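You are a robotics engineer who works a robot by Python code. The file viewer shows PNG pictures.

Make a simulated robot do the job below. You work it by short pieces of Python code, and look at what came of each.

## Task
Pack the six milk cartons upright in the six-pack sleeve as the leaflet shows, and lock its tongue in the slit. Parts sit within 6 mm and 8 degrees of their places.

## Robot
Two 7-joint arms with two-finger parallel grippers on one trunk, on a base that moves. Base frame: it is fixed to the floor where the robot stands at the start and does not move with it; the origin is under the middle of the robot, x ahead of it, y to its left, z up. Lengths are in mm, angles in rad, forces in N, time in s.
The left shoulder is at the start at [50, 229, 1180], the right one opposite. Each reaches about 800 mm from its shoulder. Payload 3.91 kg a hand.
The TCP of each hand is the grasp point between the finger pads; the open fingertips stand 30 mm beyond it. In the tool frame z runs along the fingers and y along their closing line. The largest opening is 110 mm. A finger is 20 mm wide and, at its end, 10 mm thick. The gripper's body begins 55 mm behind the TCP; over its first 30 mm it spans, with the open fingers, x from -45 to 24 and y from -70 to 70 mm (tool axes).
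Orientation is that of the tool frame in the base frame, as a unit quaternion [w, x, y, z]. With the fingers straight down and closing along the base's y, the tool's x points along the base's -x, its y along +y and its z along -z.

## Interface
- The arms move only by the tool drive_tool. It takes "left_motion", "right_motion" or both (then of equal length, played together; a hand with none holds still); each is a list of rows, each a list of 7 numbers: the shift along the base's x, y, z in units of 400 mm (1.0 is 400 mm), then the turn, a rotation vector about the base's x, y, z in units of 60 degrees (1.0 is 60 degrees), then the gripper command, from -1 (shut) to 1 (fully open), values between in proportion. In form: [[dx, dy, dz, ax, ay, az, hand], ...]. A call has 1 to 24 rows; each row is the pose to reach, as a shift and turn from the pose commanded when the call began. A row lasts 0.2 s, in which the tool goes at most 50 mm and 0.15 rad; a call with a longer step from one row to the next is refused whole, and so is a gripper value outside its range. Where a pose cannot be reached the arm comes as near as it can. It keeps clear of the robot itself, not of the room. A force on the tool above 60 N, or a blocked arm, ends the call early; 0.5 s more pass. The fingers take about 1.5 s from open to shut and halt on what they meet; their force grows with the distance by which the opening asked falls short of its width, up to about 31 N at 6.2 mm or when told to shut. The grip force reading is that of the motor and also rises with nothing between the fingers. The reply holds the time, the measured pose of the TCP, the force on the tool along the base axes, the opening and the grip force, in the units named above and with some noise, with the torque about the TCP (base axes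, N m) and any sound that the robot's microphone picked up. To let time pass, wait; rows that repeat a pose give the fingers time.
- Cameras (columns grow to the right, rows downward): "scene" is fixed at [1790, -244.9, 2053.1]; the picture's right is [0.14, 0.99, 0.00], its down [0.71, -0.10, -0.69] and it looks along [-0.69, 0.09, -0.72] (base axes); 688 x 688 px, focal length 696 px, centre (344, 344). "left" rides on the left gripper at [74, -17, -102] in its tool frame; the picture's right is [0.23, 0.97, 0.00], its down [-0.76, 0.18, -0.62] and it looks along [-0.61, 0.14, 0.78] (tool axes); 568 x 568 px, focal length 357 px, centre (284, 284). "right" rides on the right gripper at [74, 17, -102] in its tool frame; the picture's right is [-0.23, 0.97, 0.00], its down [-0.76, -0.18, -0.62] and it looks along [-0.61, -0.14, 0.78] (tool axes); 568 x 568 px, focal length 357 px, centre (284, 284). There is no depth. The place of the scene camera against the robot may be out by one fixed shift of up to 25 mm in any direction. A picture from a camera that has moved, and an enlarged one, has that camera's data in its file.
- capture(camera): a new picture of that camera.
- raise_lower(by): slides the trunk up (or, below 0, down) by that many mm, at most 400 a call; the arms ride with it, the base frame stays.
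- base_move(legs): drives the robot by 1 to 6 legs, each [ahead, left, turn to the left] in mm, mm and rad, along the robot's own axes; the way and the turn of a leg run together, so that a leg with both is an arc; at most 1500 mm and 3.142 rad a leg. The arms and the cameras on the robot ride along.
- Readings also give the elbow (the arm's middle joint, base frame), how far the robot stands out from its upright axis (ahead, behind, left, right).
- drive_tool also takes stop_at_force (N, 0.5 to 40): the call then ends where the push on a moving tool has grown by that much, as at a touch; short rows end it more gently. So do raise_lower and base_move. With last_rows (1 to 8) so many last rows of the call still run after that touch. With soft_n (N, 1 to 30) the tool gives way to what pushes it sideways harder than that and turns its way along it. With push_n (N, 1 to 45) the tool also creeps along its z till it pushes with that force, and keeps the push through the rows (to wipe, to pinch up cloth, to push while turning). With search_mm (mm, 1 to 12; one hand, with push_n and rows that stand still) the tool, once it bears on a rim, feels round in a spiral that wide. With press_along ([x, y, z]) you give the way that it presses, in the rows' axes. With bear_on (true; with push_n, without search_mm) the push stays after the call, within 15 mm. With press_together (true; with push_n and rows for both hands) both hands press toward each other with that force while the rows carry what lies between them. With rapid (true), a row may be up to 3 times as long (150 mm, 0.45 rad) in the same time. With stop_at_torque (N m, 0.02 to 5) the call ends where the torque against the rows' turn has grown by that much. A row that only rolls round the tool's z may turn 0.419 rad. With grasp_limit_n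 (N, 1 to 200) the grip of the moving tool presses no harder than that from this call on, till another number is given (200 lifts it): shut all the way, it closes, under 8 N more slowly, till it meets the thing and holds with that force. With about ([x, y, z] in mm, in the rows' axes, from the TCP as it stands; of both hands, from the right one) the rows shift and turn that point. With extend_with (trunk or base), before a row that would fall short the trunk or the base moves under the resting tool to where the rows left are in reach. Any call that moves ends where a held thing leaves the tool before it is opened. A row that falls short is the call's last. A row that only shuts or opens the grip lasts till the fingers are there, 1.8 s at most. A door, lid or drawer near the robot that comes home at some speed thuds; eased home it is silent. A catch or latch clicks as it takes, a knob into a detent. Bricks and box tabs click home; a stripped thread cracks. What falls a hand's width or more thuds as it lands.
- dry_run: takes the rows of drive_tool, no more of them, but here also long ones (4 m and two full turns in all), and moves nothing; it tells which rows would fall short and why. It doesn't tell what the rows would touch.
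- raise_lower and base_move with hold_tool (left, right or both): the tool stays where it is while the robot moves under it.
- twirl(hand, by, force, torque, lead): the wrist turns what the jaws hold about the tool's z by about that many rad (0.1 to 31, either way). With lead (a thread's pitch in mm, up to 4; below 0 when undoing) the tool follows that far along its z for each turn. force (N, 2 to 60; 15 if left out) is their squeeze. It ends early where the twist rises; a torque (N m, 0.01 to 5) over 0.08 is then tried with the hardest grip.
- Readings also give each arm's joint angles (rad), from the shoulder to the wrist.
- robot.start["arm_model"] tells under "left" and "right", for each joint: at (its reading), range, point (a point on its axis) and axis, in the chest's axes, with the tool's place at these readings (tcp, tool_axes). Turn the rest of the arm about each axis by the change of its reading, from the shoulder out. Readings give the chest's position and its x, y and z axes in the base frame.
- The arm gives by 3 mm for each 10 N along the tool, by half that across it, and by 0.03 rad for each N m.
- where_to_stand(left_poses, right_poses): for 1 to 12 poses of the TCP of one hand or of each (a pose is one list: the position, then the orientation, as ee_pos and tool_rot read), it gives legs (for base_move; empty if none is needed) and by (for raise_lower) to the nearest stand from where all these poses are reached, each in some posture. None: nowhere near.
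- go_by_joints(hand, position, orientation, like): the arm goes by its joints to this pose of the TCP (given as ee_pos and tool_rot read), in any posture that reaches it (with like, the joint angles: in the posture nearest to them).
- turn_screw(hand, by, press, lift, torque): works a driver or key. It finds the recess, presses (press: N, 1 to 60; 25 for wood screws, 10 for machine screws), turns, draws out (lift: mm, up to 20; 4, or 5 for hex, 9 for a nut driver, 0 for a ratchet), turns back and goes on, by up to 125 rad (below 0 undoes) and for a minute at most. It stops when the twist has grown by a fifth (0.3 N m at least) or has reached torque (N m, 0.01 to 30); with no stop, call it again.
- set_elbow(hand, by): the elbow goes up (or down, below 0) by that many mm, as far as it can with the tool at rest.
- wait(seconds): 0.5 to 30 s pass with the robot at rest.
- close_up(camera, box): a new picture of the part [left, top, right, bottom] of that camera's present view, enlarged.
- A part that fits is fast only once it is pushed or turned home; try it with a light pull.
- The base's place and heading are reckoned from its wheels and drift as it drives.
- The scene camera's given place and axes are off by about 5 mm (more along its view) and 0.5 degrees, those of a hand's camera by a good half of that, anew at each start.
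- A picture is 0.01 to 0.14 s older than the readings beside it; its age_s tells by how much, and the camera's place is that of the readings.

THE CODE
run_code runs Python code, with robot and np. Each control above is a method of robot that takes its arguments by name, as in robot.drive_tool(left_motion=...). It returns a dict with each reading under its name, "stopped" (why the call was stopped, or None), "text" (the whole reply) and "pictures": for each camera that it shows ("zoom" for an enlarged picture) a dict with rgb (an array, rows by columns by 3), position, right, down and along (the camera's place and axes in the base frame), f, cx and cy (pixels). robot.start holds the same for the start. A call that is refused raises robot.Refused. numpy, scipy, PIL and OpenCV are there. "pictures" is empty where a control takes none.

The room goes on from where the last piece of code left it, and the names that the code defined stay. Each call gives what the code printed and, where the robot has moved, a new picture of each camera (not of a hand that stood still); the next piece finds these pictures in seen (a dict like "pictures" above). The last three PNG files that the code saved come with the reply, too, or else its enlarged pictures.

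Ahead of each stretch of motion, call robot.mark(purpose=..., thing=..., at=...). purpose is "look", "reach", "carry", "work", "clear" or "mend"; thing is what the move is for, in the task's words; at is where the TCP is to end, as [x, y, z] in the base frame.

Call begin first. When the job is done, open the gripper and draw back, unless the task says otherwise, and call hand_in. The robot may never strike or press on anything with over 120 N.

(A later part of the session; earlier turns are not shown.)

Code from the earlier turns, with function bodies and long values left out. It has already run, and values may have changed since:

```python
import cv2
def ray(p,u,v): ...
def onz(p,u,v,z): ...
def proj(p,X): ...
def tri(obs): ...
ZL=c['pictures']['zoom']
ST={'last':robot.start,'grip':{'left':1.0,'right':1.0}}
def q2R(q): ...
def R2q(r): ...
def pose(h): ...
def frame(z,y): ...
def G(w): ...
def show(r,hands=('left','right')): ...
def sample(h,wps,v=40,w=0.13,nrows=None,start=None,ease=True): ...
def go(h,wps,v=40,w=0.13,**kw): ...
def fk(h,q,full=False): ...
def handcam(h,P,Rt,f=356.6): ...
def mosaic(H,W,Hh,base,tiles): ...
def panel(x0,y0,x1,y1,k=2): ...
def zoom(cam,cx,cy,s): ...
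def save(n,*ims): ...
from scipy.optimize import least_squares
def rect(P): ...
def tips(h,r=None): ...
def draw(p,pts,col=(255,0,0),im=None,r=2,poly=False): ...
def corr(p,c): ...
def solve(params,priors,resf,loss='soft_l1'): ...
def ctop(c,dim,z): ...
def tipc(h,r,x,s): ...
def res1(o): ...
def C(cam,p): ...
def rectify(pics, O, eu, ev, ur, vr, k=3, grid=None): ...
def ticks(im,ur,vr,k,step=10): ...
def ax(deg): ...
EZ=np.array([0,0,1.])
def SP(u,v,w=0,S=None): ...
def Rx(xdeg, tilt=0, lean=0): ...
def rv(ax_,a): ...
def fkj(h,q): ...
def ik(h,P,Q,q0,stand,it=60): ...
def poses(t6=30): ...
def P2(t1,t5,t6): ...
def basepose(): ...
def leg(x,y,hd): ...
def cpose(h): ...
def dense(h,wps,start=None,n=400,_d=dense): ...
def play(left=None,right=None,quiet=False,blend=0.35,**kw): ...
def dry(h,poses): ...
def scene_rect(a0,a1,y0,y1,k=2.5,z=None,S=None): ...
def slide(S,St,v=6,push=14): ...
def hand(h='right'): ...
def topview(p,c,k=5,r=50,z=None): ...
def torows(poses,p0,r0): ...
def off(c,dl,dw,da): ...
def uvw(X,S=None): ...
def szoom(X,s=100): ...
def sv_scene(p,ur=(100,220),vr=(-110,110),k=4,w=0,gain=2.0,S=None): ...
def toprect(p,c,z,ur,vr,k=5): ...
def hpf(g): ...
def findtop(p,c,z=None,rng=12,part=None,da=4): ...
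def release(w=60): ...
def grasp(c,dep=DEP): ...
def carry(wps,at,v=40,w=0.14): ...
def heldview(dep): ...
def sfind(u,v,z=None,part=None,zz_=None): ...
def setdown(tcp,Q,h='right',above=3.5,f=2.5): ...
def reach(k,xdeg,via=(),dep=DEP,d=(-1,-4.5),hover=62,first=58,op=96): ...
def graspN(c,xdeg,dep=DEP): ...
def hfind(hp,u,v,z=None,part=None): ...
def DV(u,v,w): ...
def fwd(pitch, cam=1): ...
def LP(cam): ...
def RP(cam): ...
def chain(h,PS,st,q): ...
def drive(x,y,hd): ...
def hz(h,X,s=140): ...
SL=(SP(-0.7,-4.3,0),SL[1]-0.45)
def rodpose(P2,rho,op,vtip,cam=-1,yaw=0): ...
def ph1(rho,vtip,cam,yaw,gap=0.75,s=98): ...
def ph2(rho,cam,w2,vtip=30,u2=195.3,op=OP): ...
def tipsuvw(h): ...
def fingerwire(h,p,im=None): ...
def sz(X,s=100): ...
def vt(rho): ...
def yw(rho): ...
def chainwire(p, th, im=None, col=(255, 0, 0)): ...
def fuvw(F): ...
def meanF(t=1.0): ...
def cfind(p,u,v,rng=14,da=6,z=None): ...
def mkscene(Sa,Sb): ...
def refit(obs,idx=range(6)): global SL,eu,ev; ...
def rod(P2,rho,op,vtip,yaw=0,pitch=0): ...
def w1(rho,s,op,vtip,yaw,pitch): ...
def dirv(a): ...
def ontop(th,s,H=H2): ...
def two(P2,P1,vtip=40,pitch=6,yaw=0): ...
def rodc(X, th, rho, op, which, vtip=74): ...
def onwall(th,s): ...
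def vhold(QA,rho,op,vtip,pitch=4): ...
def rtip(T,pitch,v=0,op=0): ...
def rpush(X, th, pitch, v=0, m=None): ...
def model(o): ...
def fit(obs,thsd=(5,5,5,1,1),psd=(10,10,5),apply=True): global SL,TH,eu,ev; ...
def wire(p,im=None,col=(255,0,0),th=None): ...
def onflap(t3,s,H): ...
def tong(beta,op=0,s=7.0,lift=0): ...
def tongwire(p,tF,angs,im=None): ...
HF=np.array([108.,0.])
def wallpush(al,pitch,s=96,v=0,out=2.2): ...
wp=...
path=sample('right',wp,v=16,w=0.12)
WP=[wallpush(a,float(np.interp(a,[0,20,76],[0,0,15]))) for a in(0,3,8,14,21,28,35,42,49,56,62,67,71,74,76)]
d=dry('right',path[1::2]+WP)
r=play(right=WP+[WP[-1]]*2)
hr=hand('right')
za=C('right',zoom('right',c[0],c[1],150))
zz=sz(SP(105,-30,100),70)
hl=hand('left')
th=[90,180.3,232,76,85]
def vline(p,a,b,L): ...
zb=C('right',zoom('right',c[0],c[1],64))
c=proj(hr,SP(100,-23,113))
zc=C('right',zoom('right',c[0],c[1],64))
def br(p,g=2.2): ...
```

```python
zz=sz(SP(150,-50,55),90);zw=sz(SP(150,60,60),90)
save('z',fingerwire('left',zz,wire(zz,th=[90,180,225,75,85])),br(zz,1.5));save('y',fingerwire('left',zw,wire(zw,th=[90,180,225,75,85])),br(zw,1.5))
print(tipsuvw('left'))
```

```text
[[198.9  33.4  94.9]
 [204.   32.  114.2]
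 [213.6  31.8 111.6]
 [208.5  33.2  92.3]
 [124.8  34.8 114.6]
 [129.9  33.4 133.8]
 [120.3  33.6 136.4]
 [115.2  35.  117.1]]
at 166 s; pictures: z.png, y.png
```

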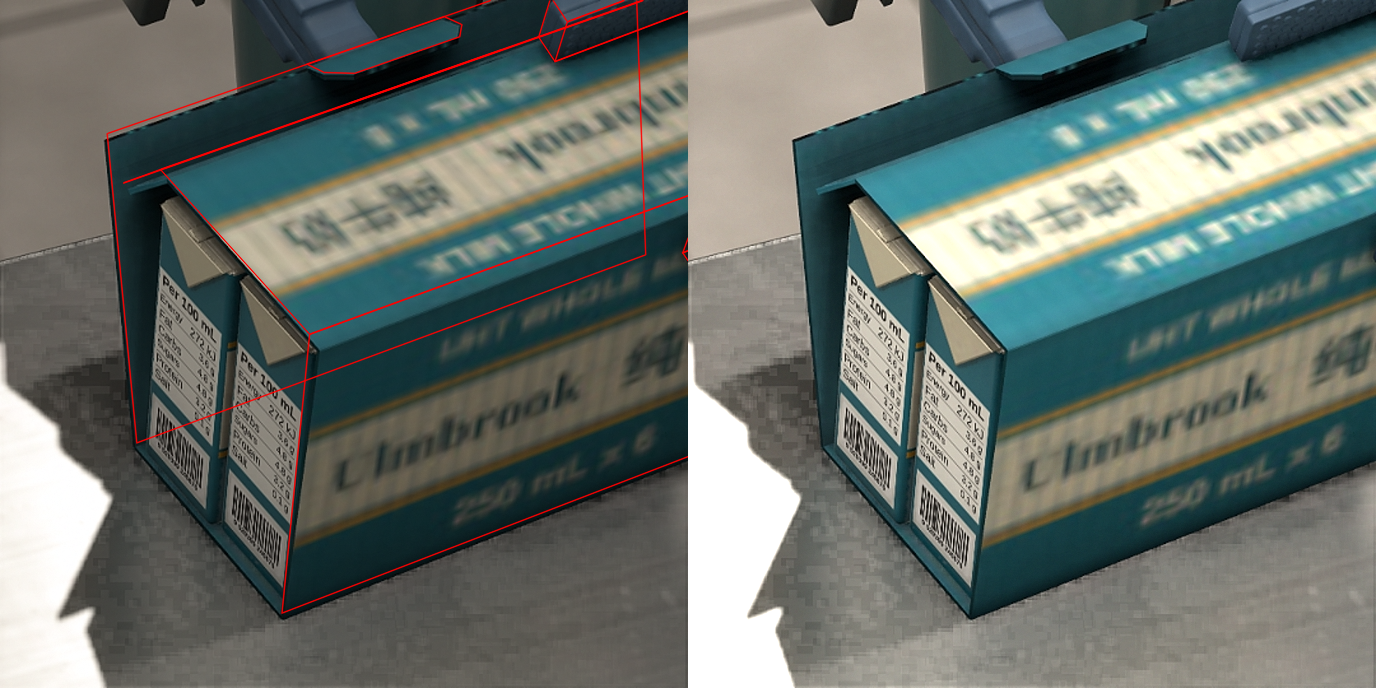

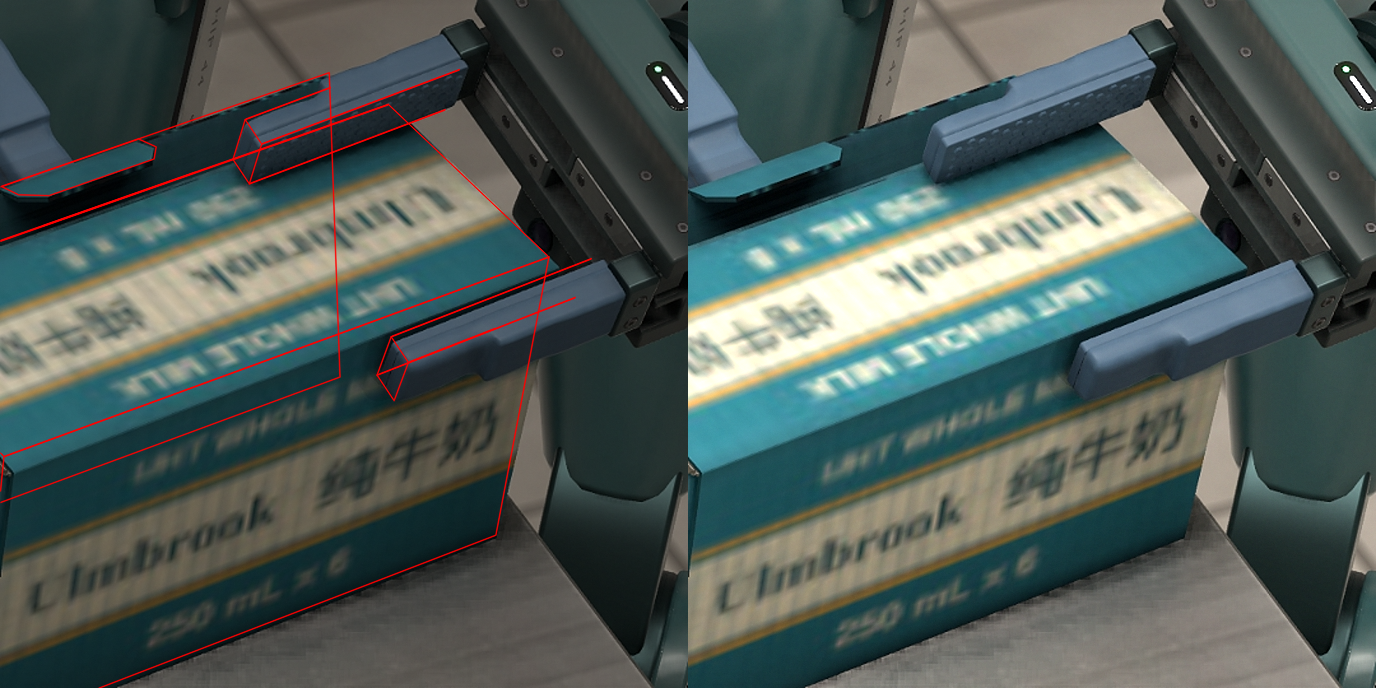

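```python
p,Q=cpose('left');gl=ST['grip']['left']
pl_=[(p+DV(-3.3*t,0,2.4*t),Q,gl) for t in(.35,.7,1,1,1)]
r=play(left=pl_,right=[wallpush(a,15) for a in(76,76.5,77.3,78,78)])
print(fuvw(r['right_contact_force']),fuvw(r['left_contact_force']),tipsuvw('right')[[2,6]],tipsuvw('left')[[0,4]])
hr=hand('right');c=proj(hr,SP(103,0,110));za=C('right',zoom('right',c[0],c[1],130));zz=sz(SP(105,-30,100),70)
save('h',br(za,2),br(zz,1.5))
```

```text
left err [ 1.5  1.  -0.3] [-0.23, -0.0, 0.27]
right err [-0.9 -0.8 -1.3] [0.01, 0.21, -0.14]
t 166.7 stopped None
left [ 576.   212.  1020.3] F [5.7 1.8 2.3] w 77.1 gf 1.5 j [0.36, 0.77, -0.78, 1.94, 0.1, -0.14, -2.18]
right [494.2 114.2 992.6] F [-6.2 -3.9 -0.2] w 0.1 gf 24.2 j [0.41, 0.58, -0.8, 1.92, -2.42, 0.44, -1.59]
[-7.1 -1.6 -0.2] [ 6.  -0.2  2.3] [[79.6  9.5 72.8]
 [84.8  9.5 92.1]] [[196.7  34.8  96.5]
 [122.2  35.8 116.5]]
at 167 s; pictures: scene, left, h.png
```

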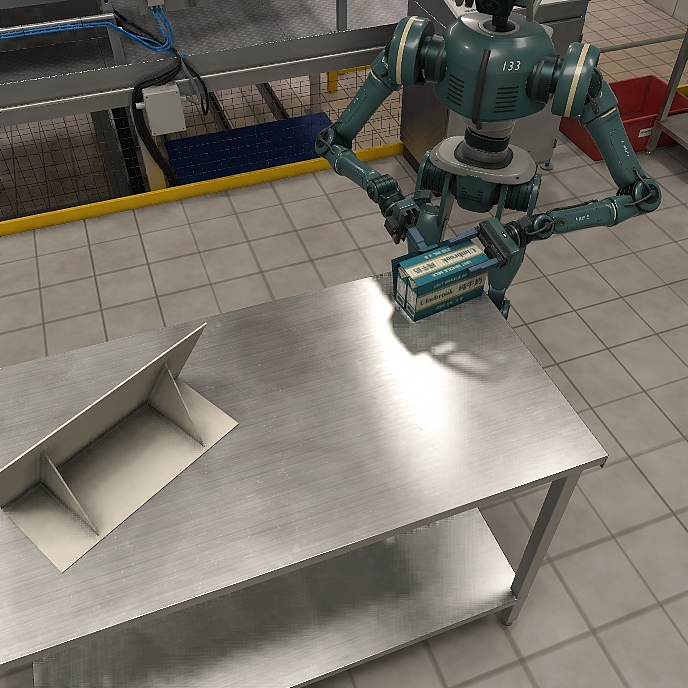

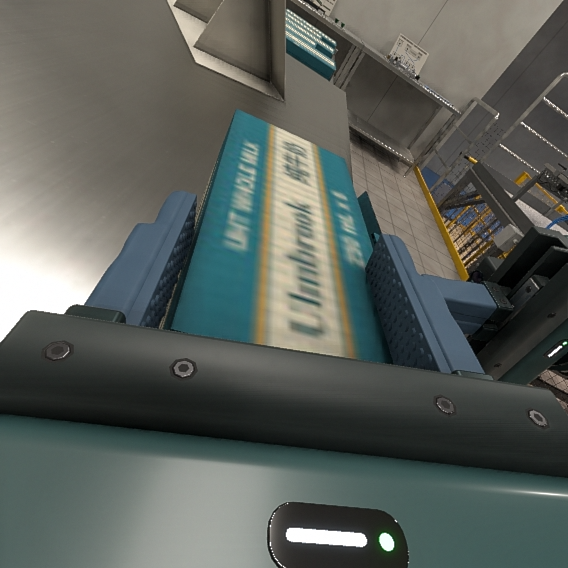

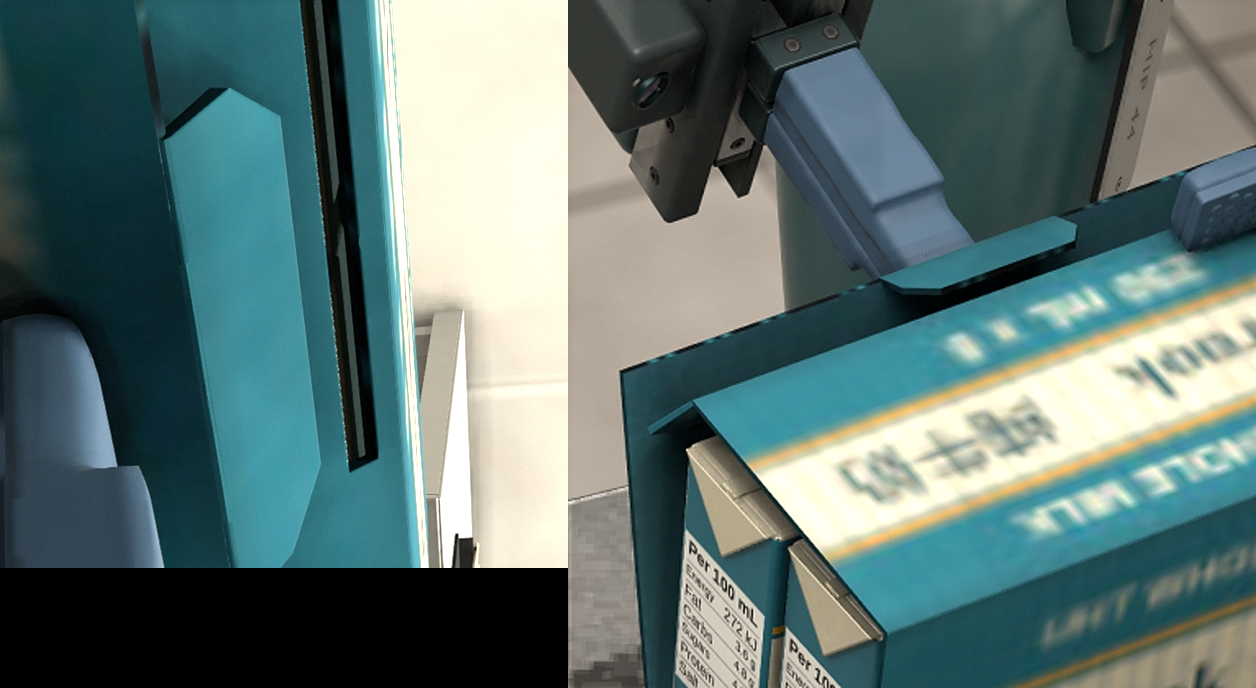

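```python
def slitview(s=150):
    hr=hand('right');c=proj(hr,SP(104,4,111));za=C('right',zoom('right',c[0],c[1],s));im=cv2.resize(br(za,2),None,fx=2,fy=2,interpolation=cv2.INTER_CUBIC);save('h',im)
    z2=dict(za);z2['rgb']=im;z2['f']=za['f']*2;z2['cx']=za['cx']*2;z2['cy']=za['cy']*2;return z2
za=slitview()
```

```text
at 167 s; pictures: h.png
```

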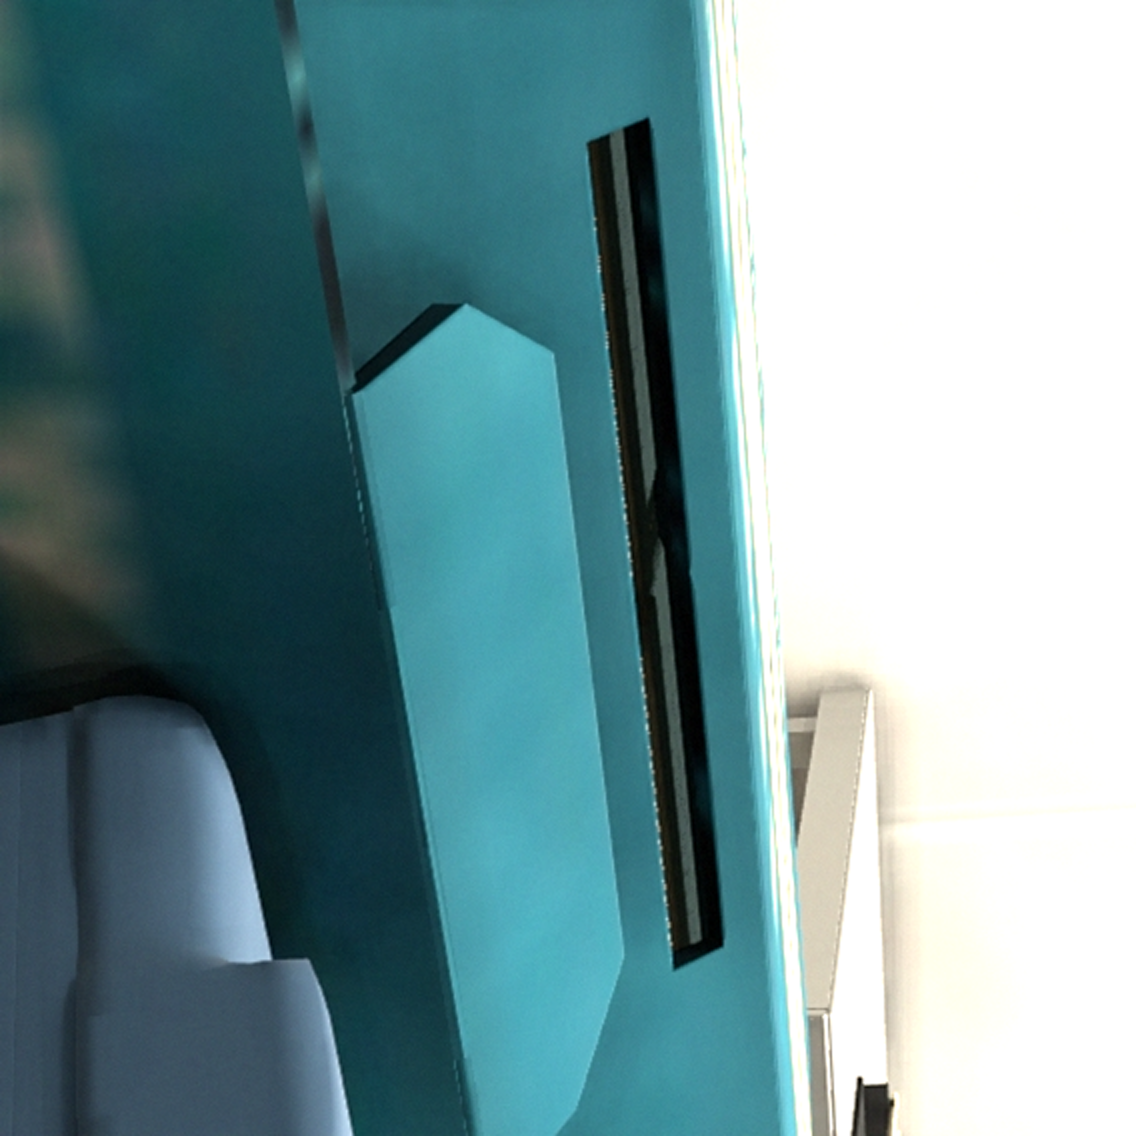

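```python
for n,a_,b_,L in(('slit lower',(587,143),(673,970),53),('slit upper',(650,117),(724,946),53),('tip',(555,354),(625,955),38),('chamfer',(466,303),(577,1112),50)): print(n,*vline(za,a_,b_,L))
print('cam',uvw(za['position']))
```

```text
slit lower [109.   -0.5 113.7] 1.2
slit upper [111.4  -0.3 116.8] 1.0
tip [ 99.9  -0.6 112.3] 0.9
chamfer [ 91.4  -0.2 109.7] 2.0
cam [-41.1  73.5 135.5]
at 167 s; pictures: none, as the robot has not moved
```

```python
p,Q=cpose('left')
pl_=[(p+DV(0,0,-1.9*t),Q,gl) for t in(.4,.8,1,1,1,1)]
r=play(left=pl_,right=[wallpush(a,15) for a in(78.5,79.4,80.3,81.2,82,82)])
print(fuvw(r['right_contact_force']),fuvw(r['left_contact_force']),tipsuvw('right')[[2,6]],tipsuvw('left')[[0,4]])
za=slitview()
```

```text
left err [ 0.9 -0.1  1.2] [-0.34, -0.26, 0.04]
right err [ 0.8 -0.4  1.2] [0.14, -0.05, 0.04]
t 168.1 stopped None
left [ 575.4  210.9 1019.9] F [3.4 1.1 3.1] w 76.8 gf 1.0 j [0.36, 0.76, -0.78, 1.94, 0.09, -0.14, -2.19]
right [502.1 116.8 996.4] F [-3.5 -2.5  0.2] w 0.1 gf 24.3 j [0.42, 0.56, -0.81, 1.9, -2.42, 0.45, -1.6]
[-4.1 -1.2  0.2] [ 3.6 -0.1  3.1] [[87.9  9.4 76.7]
 [93.1  9.4 96.1]] [[195.5  33.7  96.3]
 [121.3  35.1 116. ]]
at 168 s; pictures: scene, right, h.png
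```

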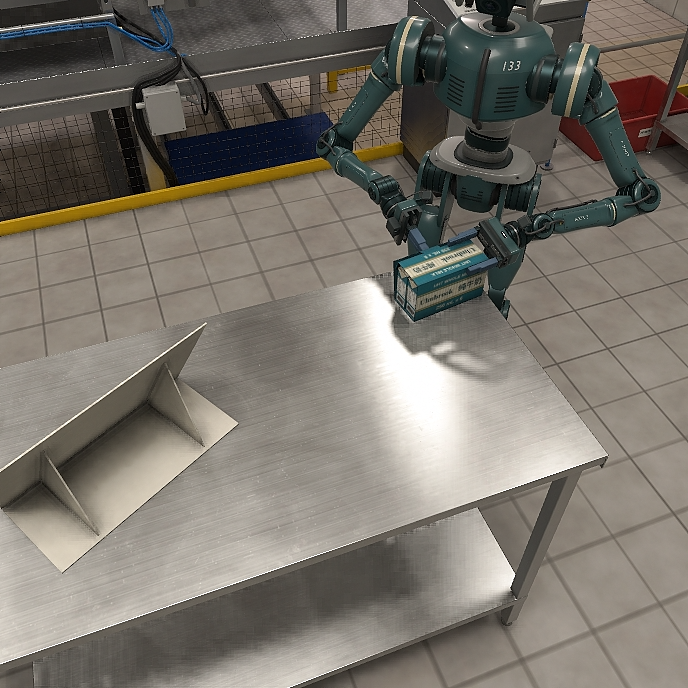

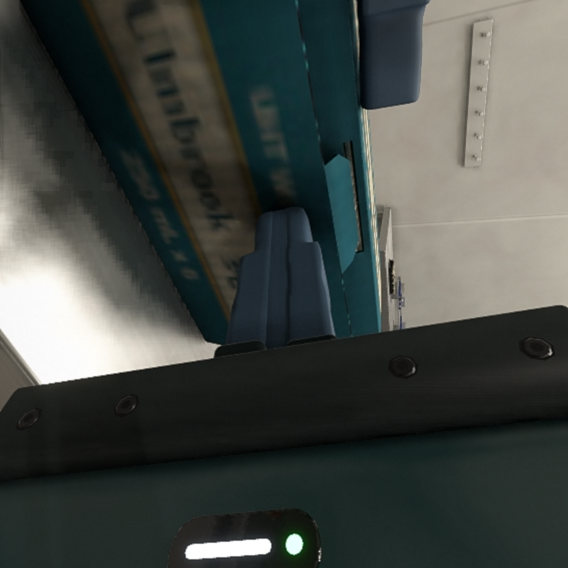

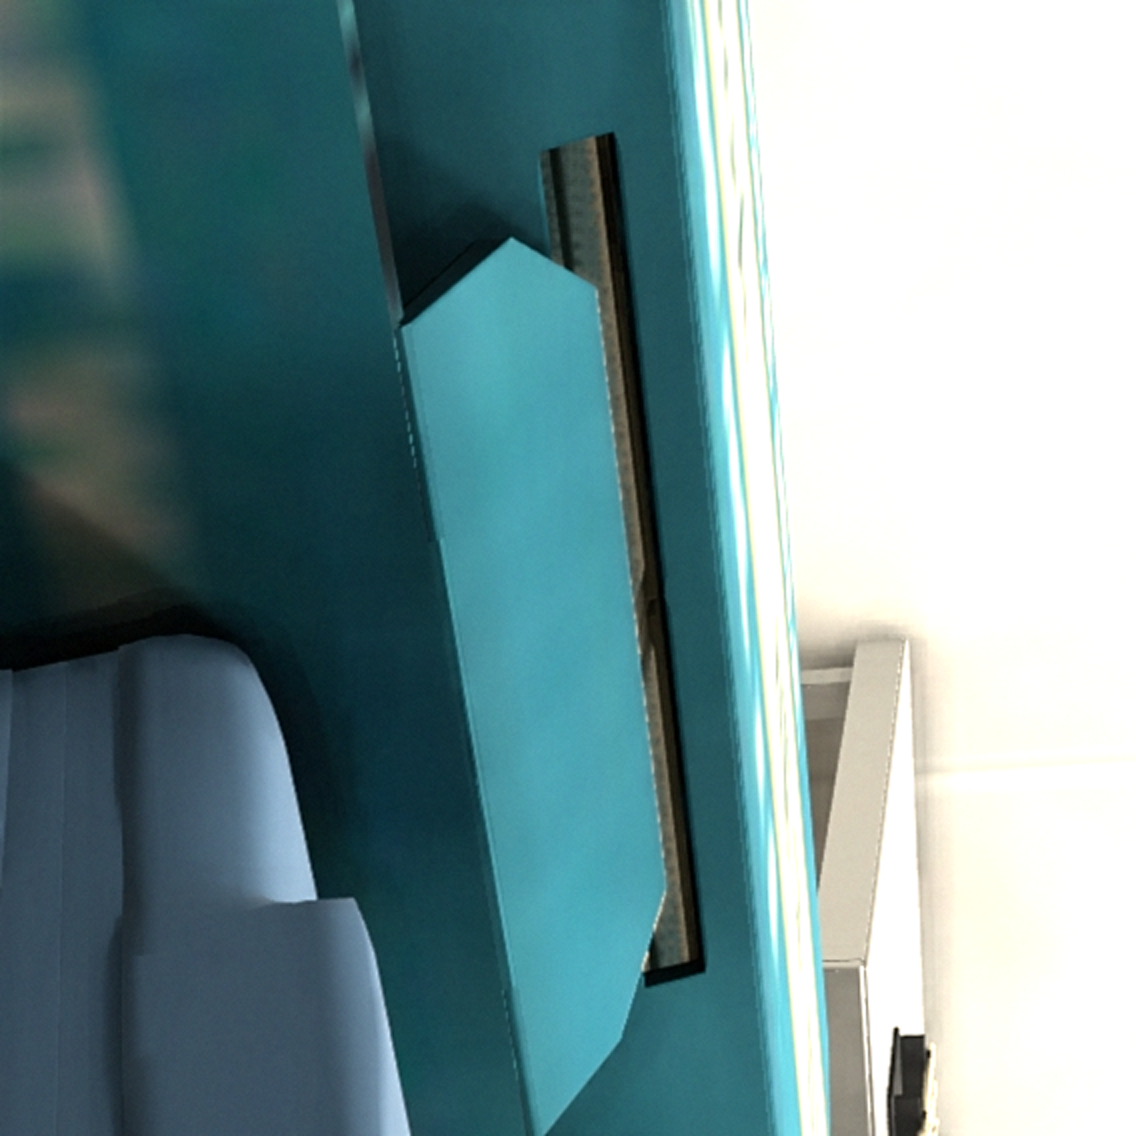

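```python
for n,a_,b_,L in(('slit lower',(539,153),(645,987),53),('slit upper',(614,131),(706,971),53),('tip',(597,291),(666,890),38),('chamfer',(512,236),(622,1040),50)): print(n,*vline(za,a_,b_,L))
print('cam',uvw(za['position']))
```

```text
slit lower [108.2  -1.  111.5] 2.0
slit upper [109.6  -0.8 115.2] 1.9
tip [107.9  -0.9 113.7] 0.5
chamfer [100.1  -0.6 111.2] 2.5
cam [-33.9  73.3 136.9]
at 168 s; pictures: none, as the robot has not moved
```

```python
p,Q=cpose('left')
al=(82.8,83.6,84.5,85.4,86.3,87.2,88,88,88);dz=(0,0,-.5,-1.1,-1.7,-2.3,-2.8,-2.8,-2.8)
r=play(left=[(p+DV(0,0,z_),Q,gl) for z_ in dz],right=[wallpush(a,15) for a in al],stop_at_force=14)
print(fuvw(r['right_contact_force']),fuvw(r['left_contact_force']),tipsuvw('right')[[2,6]],tipsuvw('left')[[0,4]])
print([l for l in r['text'].split('\n') if ':' not in l or 'ound' in l])
za=slitview();zz=sz(SP(140,-40,70),90);save('z',br(zz,1.5))
```

```text
left err [ 0.6 -0.5  0.1] [-0.27, -0.3, 0.1]
right err [-0.5 -0.6  1.1] [0.14, -0.05, 0.04]
t 170.1 stopped None
left [ 575.1  210.5 1016. ] F [1.7 2.8 3.8] w 76.8 gf 1.1 j [0.36, 0.76, -0.78, 1.93, 0.09, -0.13, -2.19]
right [510.2 119.9 997.4] F [-2.7 -2.2 -0.5] w 0.1 gf 24.5 j [0.44, 0.52, -0.82, 1.87, -2.43, 0.46, -1.6]
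[-3.3 -1.2 -0.5] [2.5 2.1 3.8] [[ 96.6   9.7  77.7]
 [101.8   9.6  97.1]] [[195.2  33.5  92.4]
 [120.9  34.8 112. ]]
[]
at 170 s; pictures: scene, right, left, h.png, z.png
```

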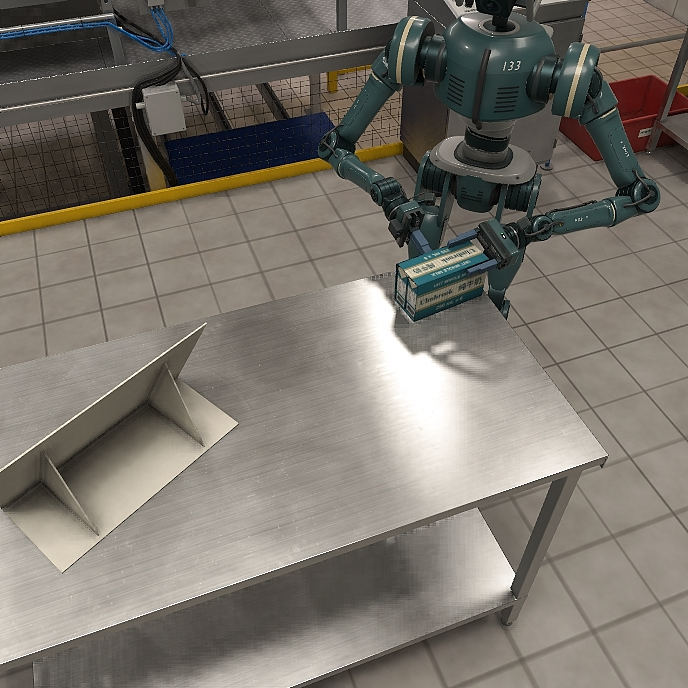

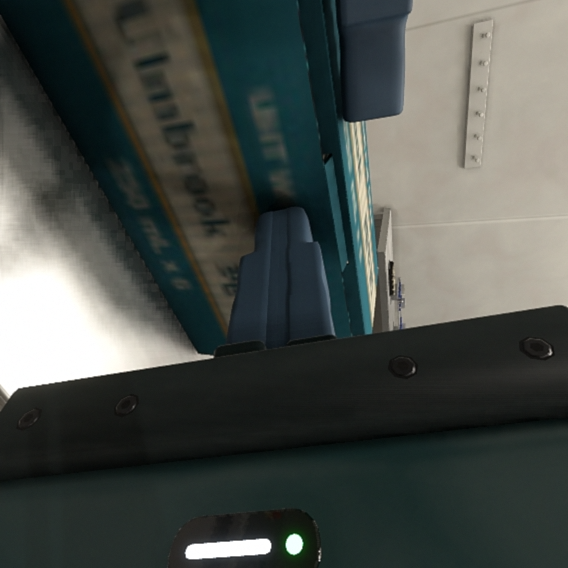

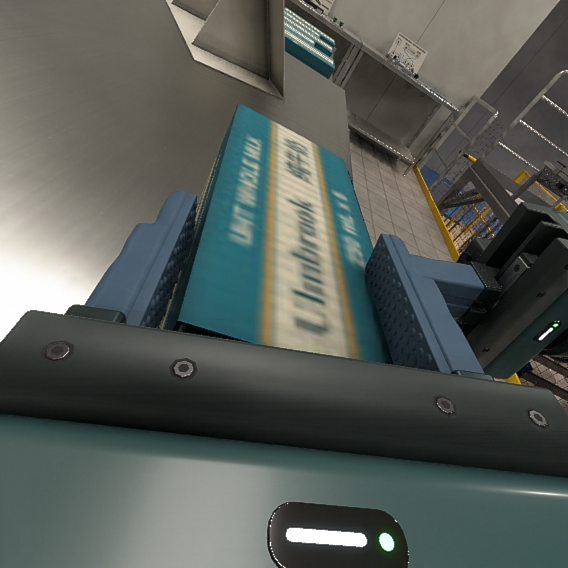

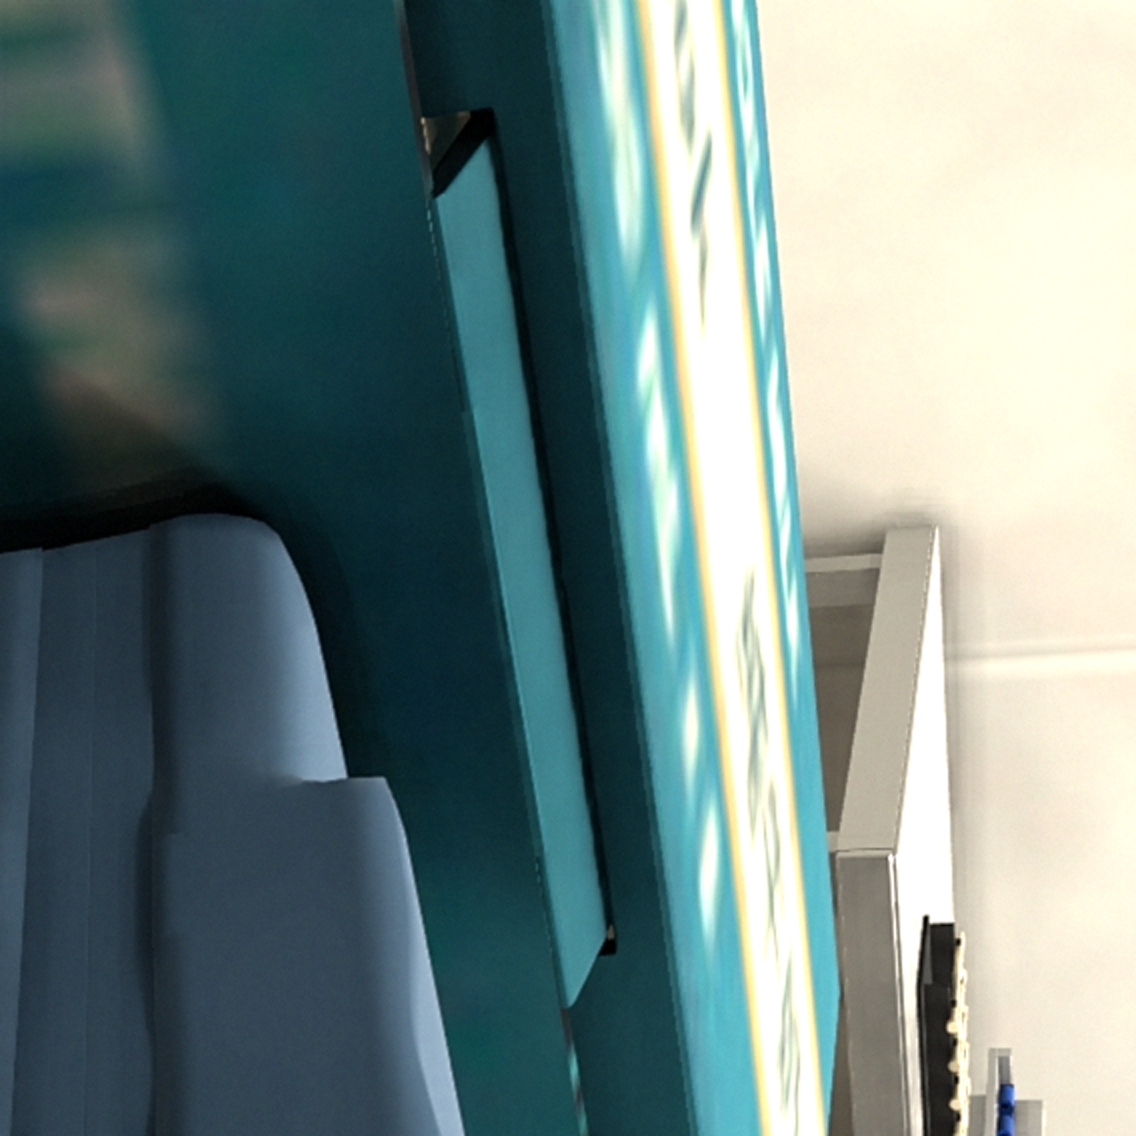

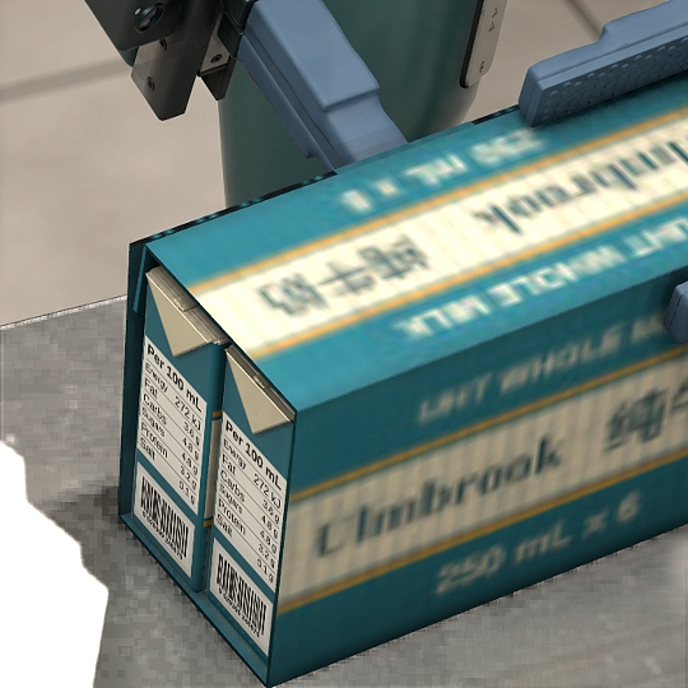

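```python
p,Q=cpose('left')
al=(88.6,89.2,89.8,90.3,90.8,91.3,91.8,92.3);dz=(0.4,.8,.8,.8,.8,.8,.8,.8)
r=play(left=[(p+DV(0,0,z_),Q,gl) for z_ in dz],right=[wallpush(a,15) for a in al],stop_at_force=11)
print(fuvw(r['right_contact_force']),fuvw(r['left_contact_force']),tipsuvw('right')[[2,6]],tipsuvw('left')[[0,4]])
print(r['text'][-400:]);print([k for k in r])
za=slitview();zz=sz(SP(140,-40,70),90);save('z',br(zz,1.5))
```

```text
left err [ 0.4 -0.6 -0.6] [-0.02, -0.09, -0.01]
right err [-0.7  0.  -0.3] [0.14, -0.05, 0.04]
t 172.0 stopped None
left [ 574.9  210.4 1016.1] F [ 1.7  0.2 -0.6] w 76.8 gf 0.9 j [0.36, 0.76, -0.79, 1.93, 0.09, -0.14, -2.19]
right [516.8 122.9 996.1] F [-6.5 -1.9  0.2] w 0.1 gf 24.4 j [0.45, 0.51, -0.82, 1.85, -2.43, 0.46, -1.6]
heard: click
[-6.8  0.4  0.2] [ 1.7 -0.4 -0.6] [[103.8  10.3  76.4]
 [109.   10.3  95.8]] [[194.9  33.5  92.3]
 [120.7  34.9 112.1]]

left joints allow a turn about the tool's z of: [2.443, -4.363]
right joints allow a turn about the tool's z of: [2.094, -2.094]
trunk travel left (down, up): [-465.0, 38.0]
robot x, y, heading: [90.0, 390.2, -0.543]
stands out: [561.0, 295.0, 506.0, 438.0]
chest position: [91.0, 387.7, 1244.7]
chest axes: [[0.8552, -0.5183, 0.0002], [0.5183, 0.8552, 0.0004], [-0.0004, -0.0002, 1.0]]
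heard: click
['stopped', 'text', 'time_s', 'left_ee_pos', 'left_tool_rot', 'left_contact_force', 'left_torque', 'left_width', 'left_finger_force', 'left_joint angles', 'left_elbow', 'right_ee_pos', 'right_tool_rot', 'right_contact_force', 'right_torque', 'right_width', 'right_finger_force', 'right_joint angles', 'right_elbow', "left joints allow a turn about the tool's z of", "right joints allow a turn about the tool's z of", 'trunk travel left (down, up)', 'robot x, y, heading', 'stands out', 'chest position', 'chest axes', 'heard', 'pictures']
at 172 s; pictures: scene, right, h.png, z.png
```

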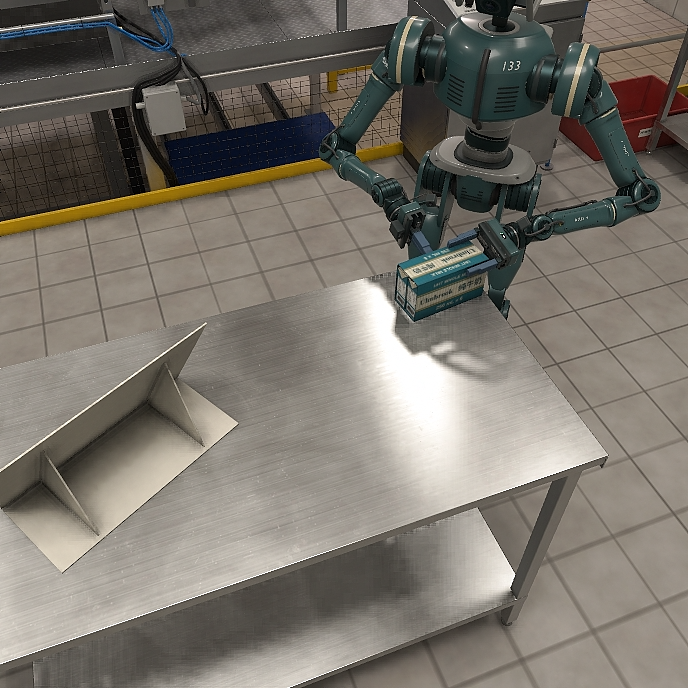

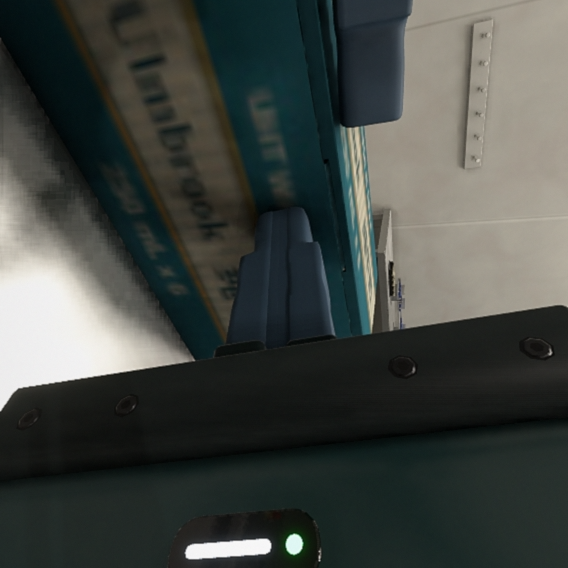

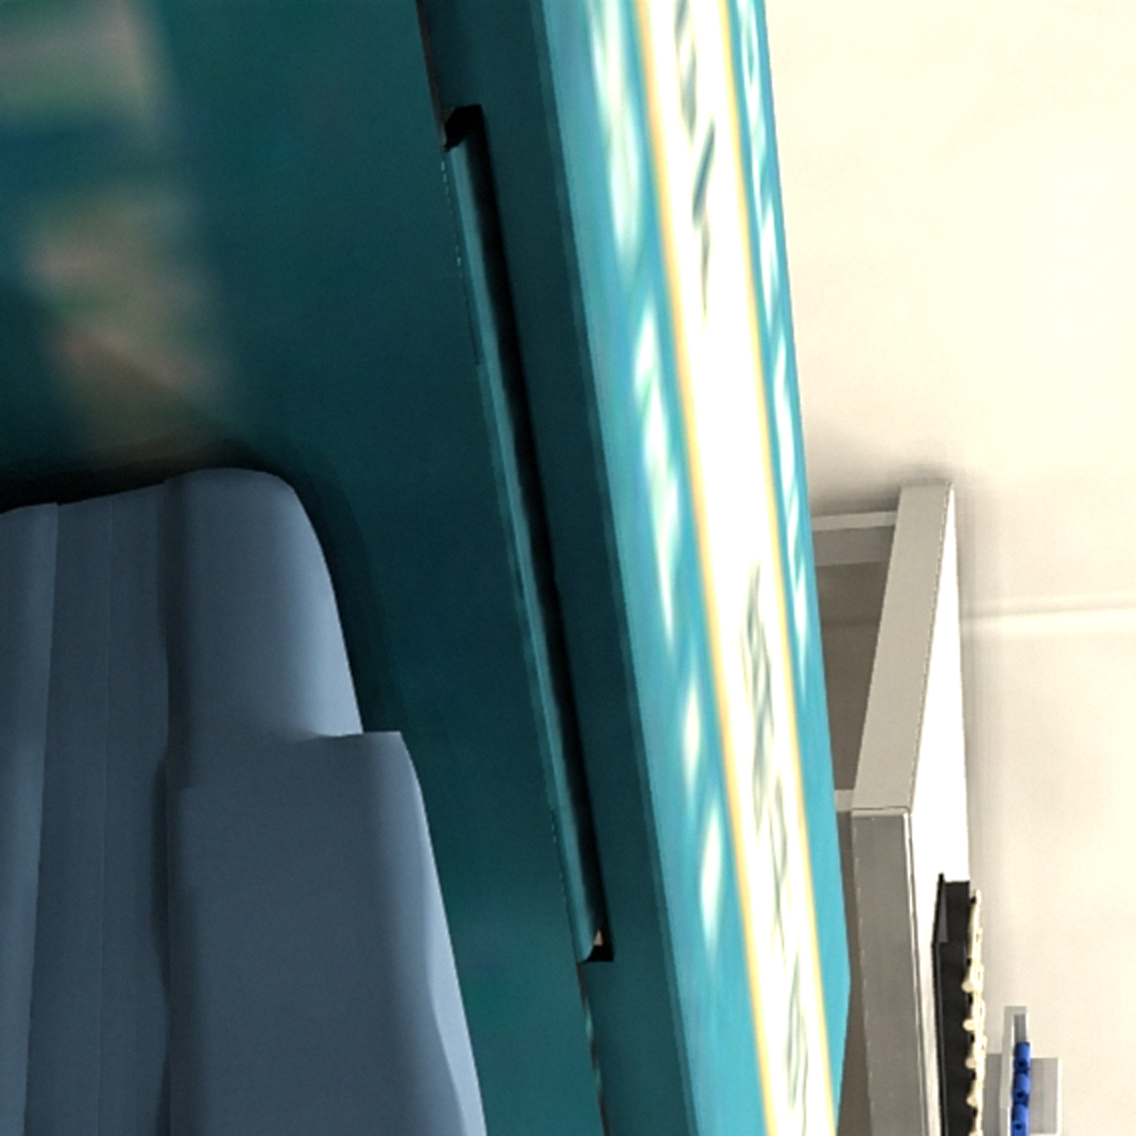

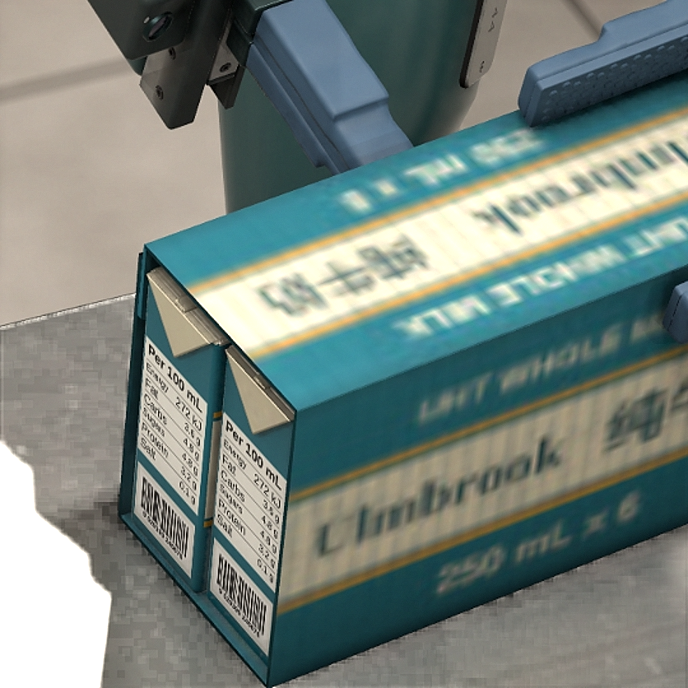

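```python
p,Q=cpose('left');pr,Qr=cpose('right')
pL=[(p+DV(1,0,3),Q,G(86)),(p+DV(2,2,10),Q,G(96))]
pL+=sample('left',[(p+DV(4,55,45),Q,G(108)),(p+DV(6,140,75),Q,1.0)],v=26,start=pL[-1])
pR=[(pr+DV(-4,0,0),Qr,-1),(pr+DV(-14,0,2),Qr,-1)]
e=rtip((-25,150),22,-10,110)
pR+=sample('right',[e],nrows=len(pL)-2,start=pR[-1])
print(dry('left',pL),dry('right',pR))
robot.mark(purpose='clear',thing='six-pack sleeve',at=list(map(float,e[0])))
r=play(left=pL,right=pR);print(r.get('heard'))
zz=sz(SP(150,0,55),105);zr=hz('right',SP(108,0,70),300);zl=hz('left',SP(150,96,60),260)
save('z',wire(zz,th=[90,180,270,90,90]),br(zz,1.4));save('h',br(zr,1.5),br(zl,1.5))
```

```text
every row is in reach every row is in reach
left err [-2.9 -0.4  0.7] [-0.03, -0.04, -0.1]
right err [ 0.9  1.7 -1.6] [0.03, -0.24, -0.22]
t 174.3 stopped None
left [ 530.8  344.4 1092.2] F [ 0.5  0.  -0.1] w 108.2 gf 0.0 j [-0.32, 1.18, -0.12, 2.37, 0.08, -0.06, -1.98]
right [ 398.3   71.6 1061.9] F [ 0.  -0.1  0.2] w 110.0 gf 0.0 j [0.35, 0.96, -0.62, 2.29, -2.24, 0.61, -1.46]
None
at 174 s; pictures: scene, right, left, z.png, h.png
```

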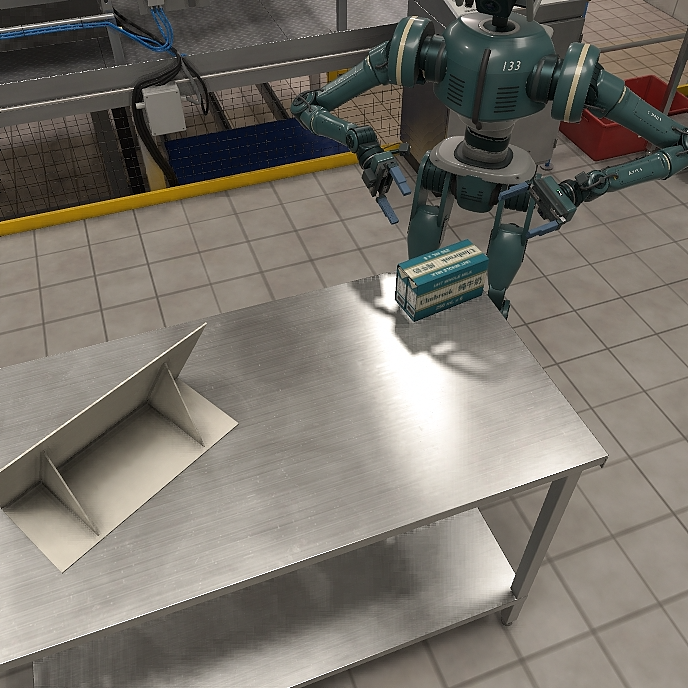

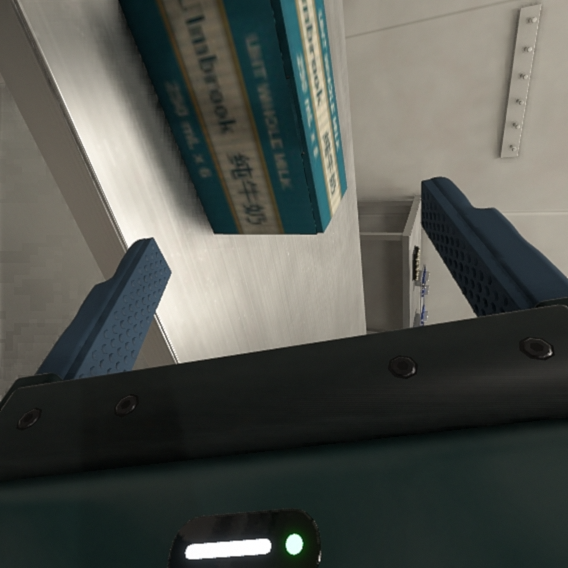

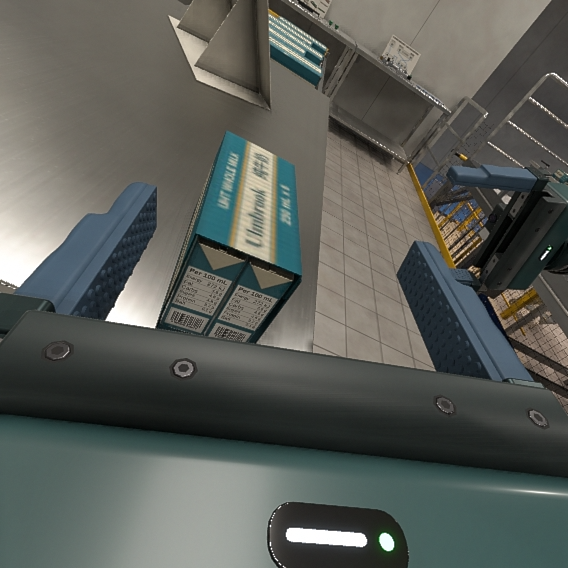

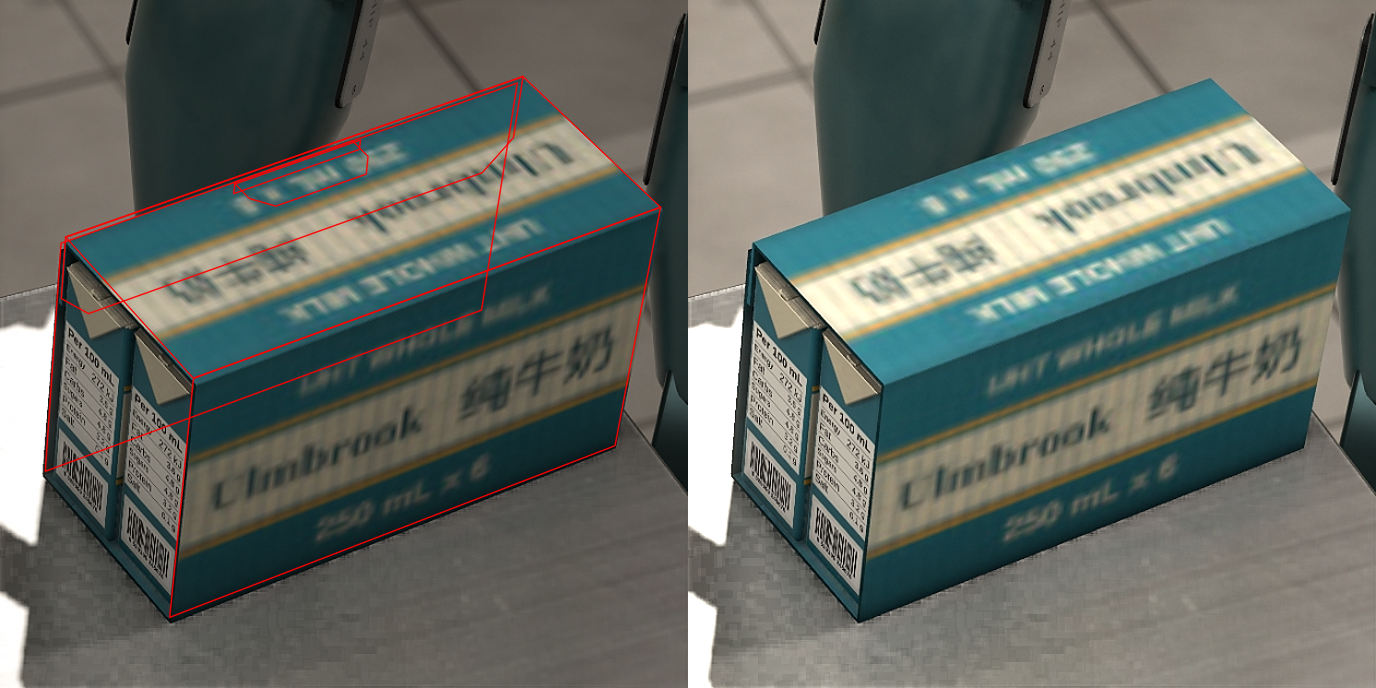

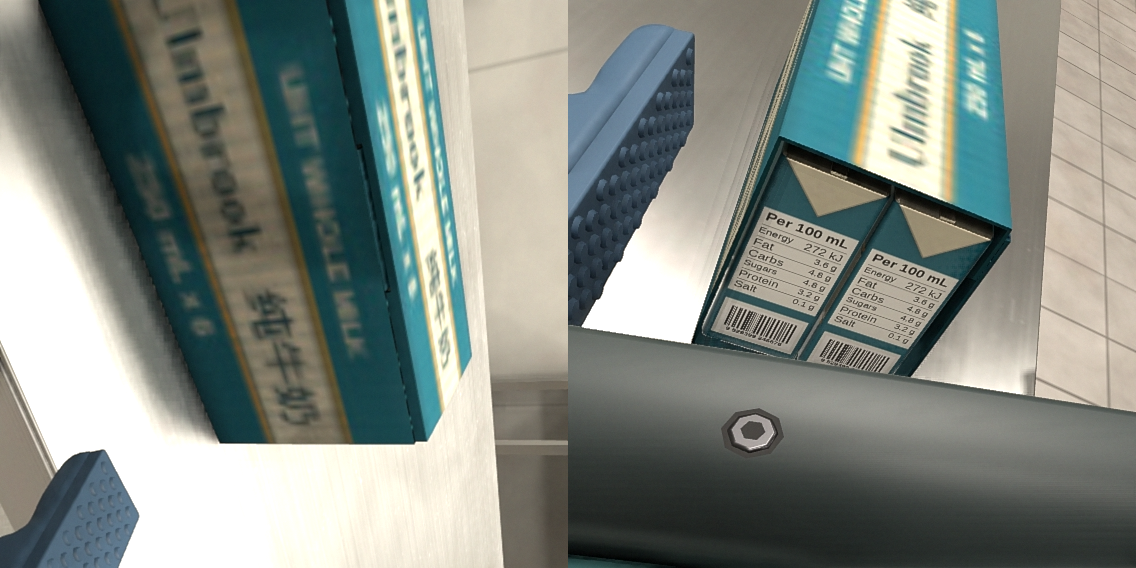

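```python
r=robot.wait(seconds=4);ST['last']=r;print(r.get('heard'))
z2b=sz(SP(150,0,55),105)
g0=cv2.cvtColor(zz['rgb'],cv2.COLOR_RGB2GRAY).astype('f');g1=cv2.cvtColor(z2b['rgb'],cv2.COLOR_RGB2GRAY).astype('f')
print('pack shift px',cv2.phaseCorrelate(g0[200:560,80:620],g1[200:560,80:620]))
c2_=robot.close_up(camera='scene',box=[0,310,270,580])['pictures']['zoom']
print('stand shift px',cv2.phaseCorrelate(cv2.cvtColor(ZL['rgb'],cv2.COLOR_RGB2GRAY).astype('f')[:, :600],cv2.cvtColor(c2_['rgb'],cv2.COLOR_RGB2GRAY).astype('f')[:, :600]))
zr=hz('right',SP(108,0,108),130)
e1,e2=ax(SL[1])
end=rectify([z2b],SP(0,-95,0),e1,EZ,(95,210),(-10,125),5)
save('z',ticks(np.clip(end*1.5,0,255).astype('uint8'),(95,210),(-10,125),5),br(zr,2))
```

```text
None
pack shift px ((-0.0010222781988886709, 0.002722527758493243), 0.9948429872175303)
stand shift px ((0.03754142518516801, -0.028078123150976353), 1.0385519960191514)
at 178 s; pictures: scene, z.png
```

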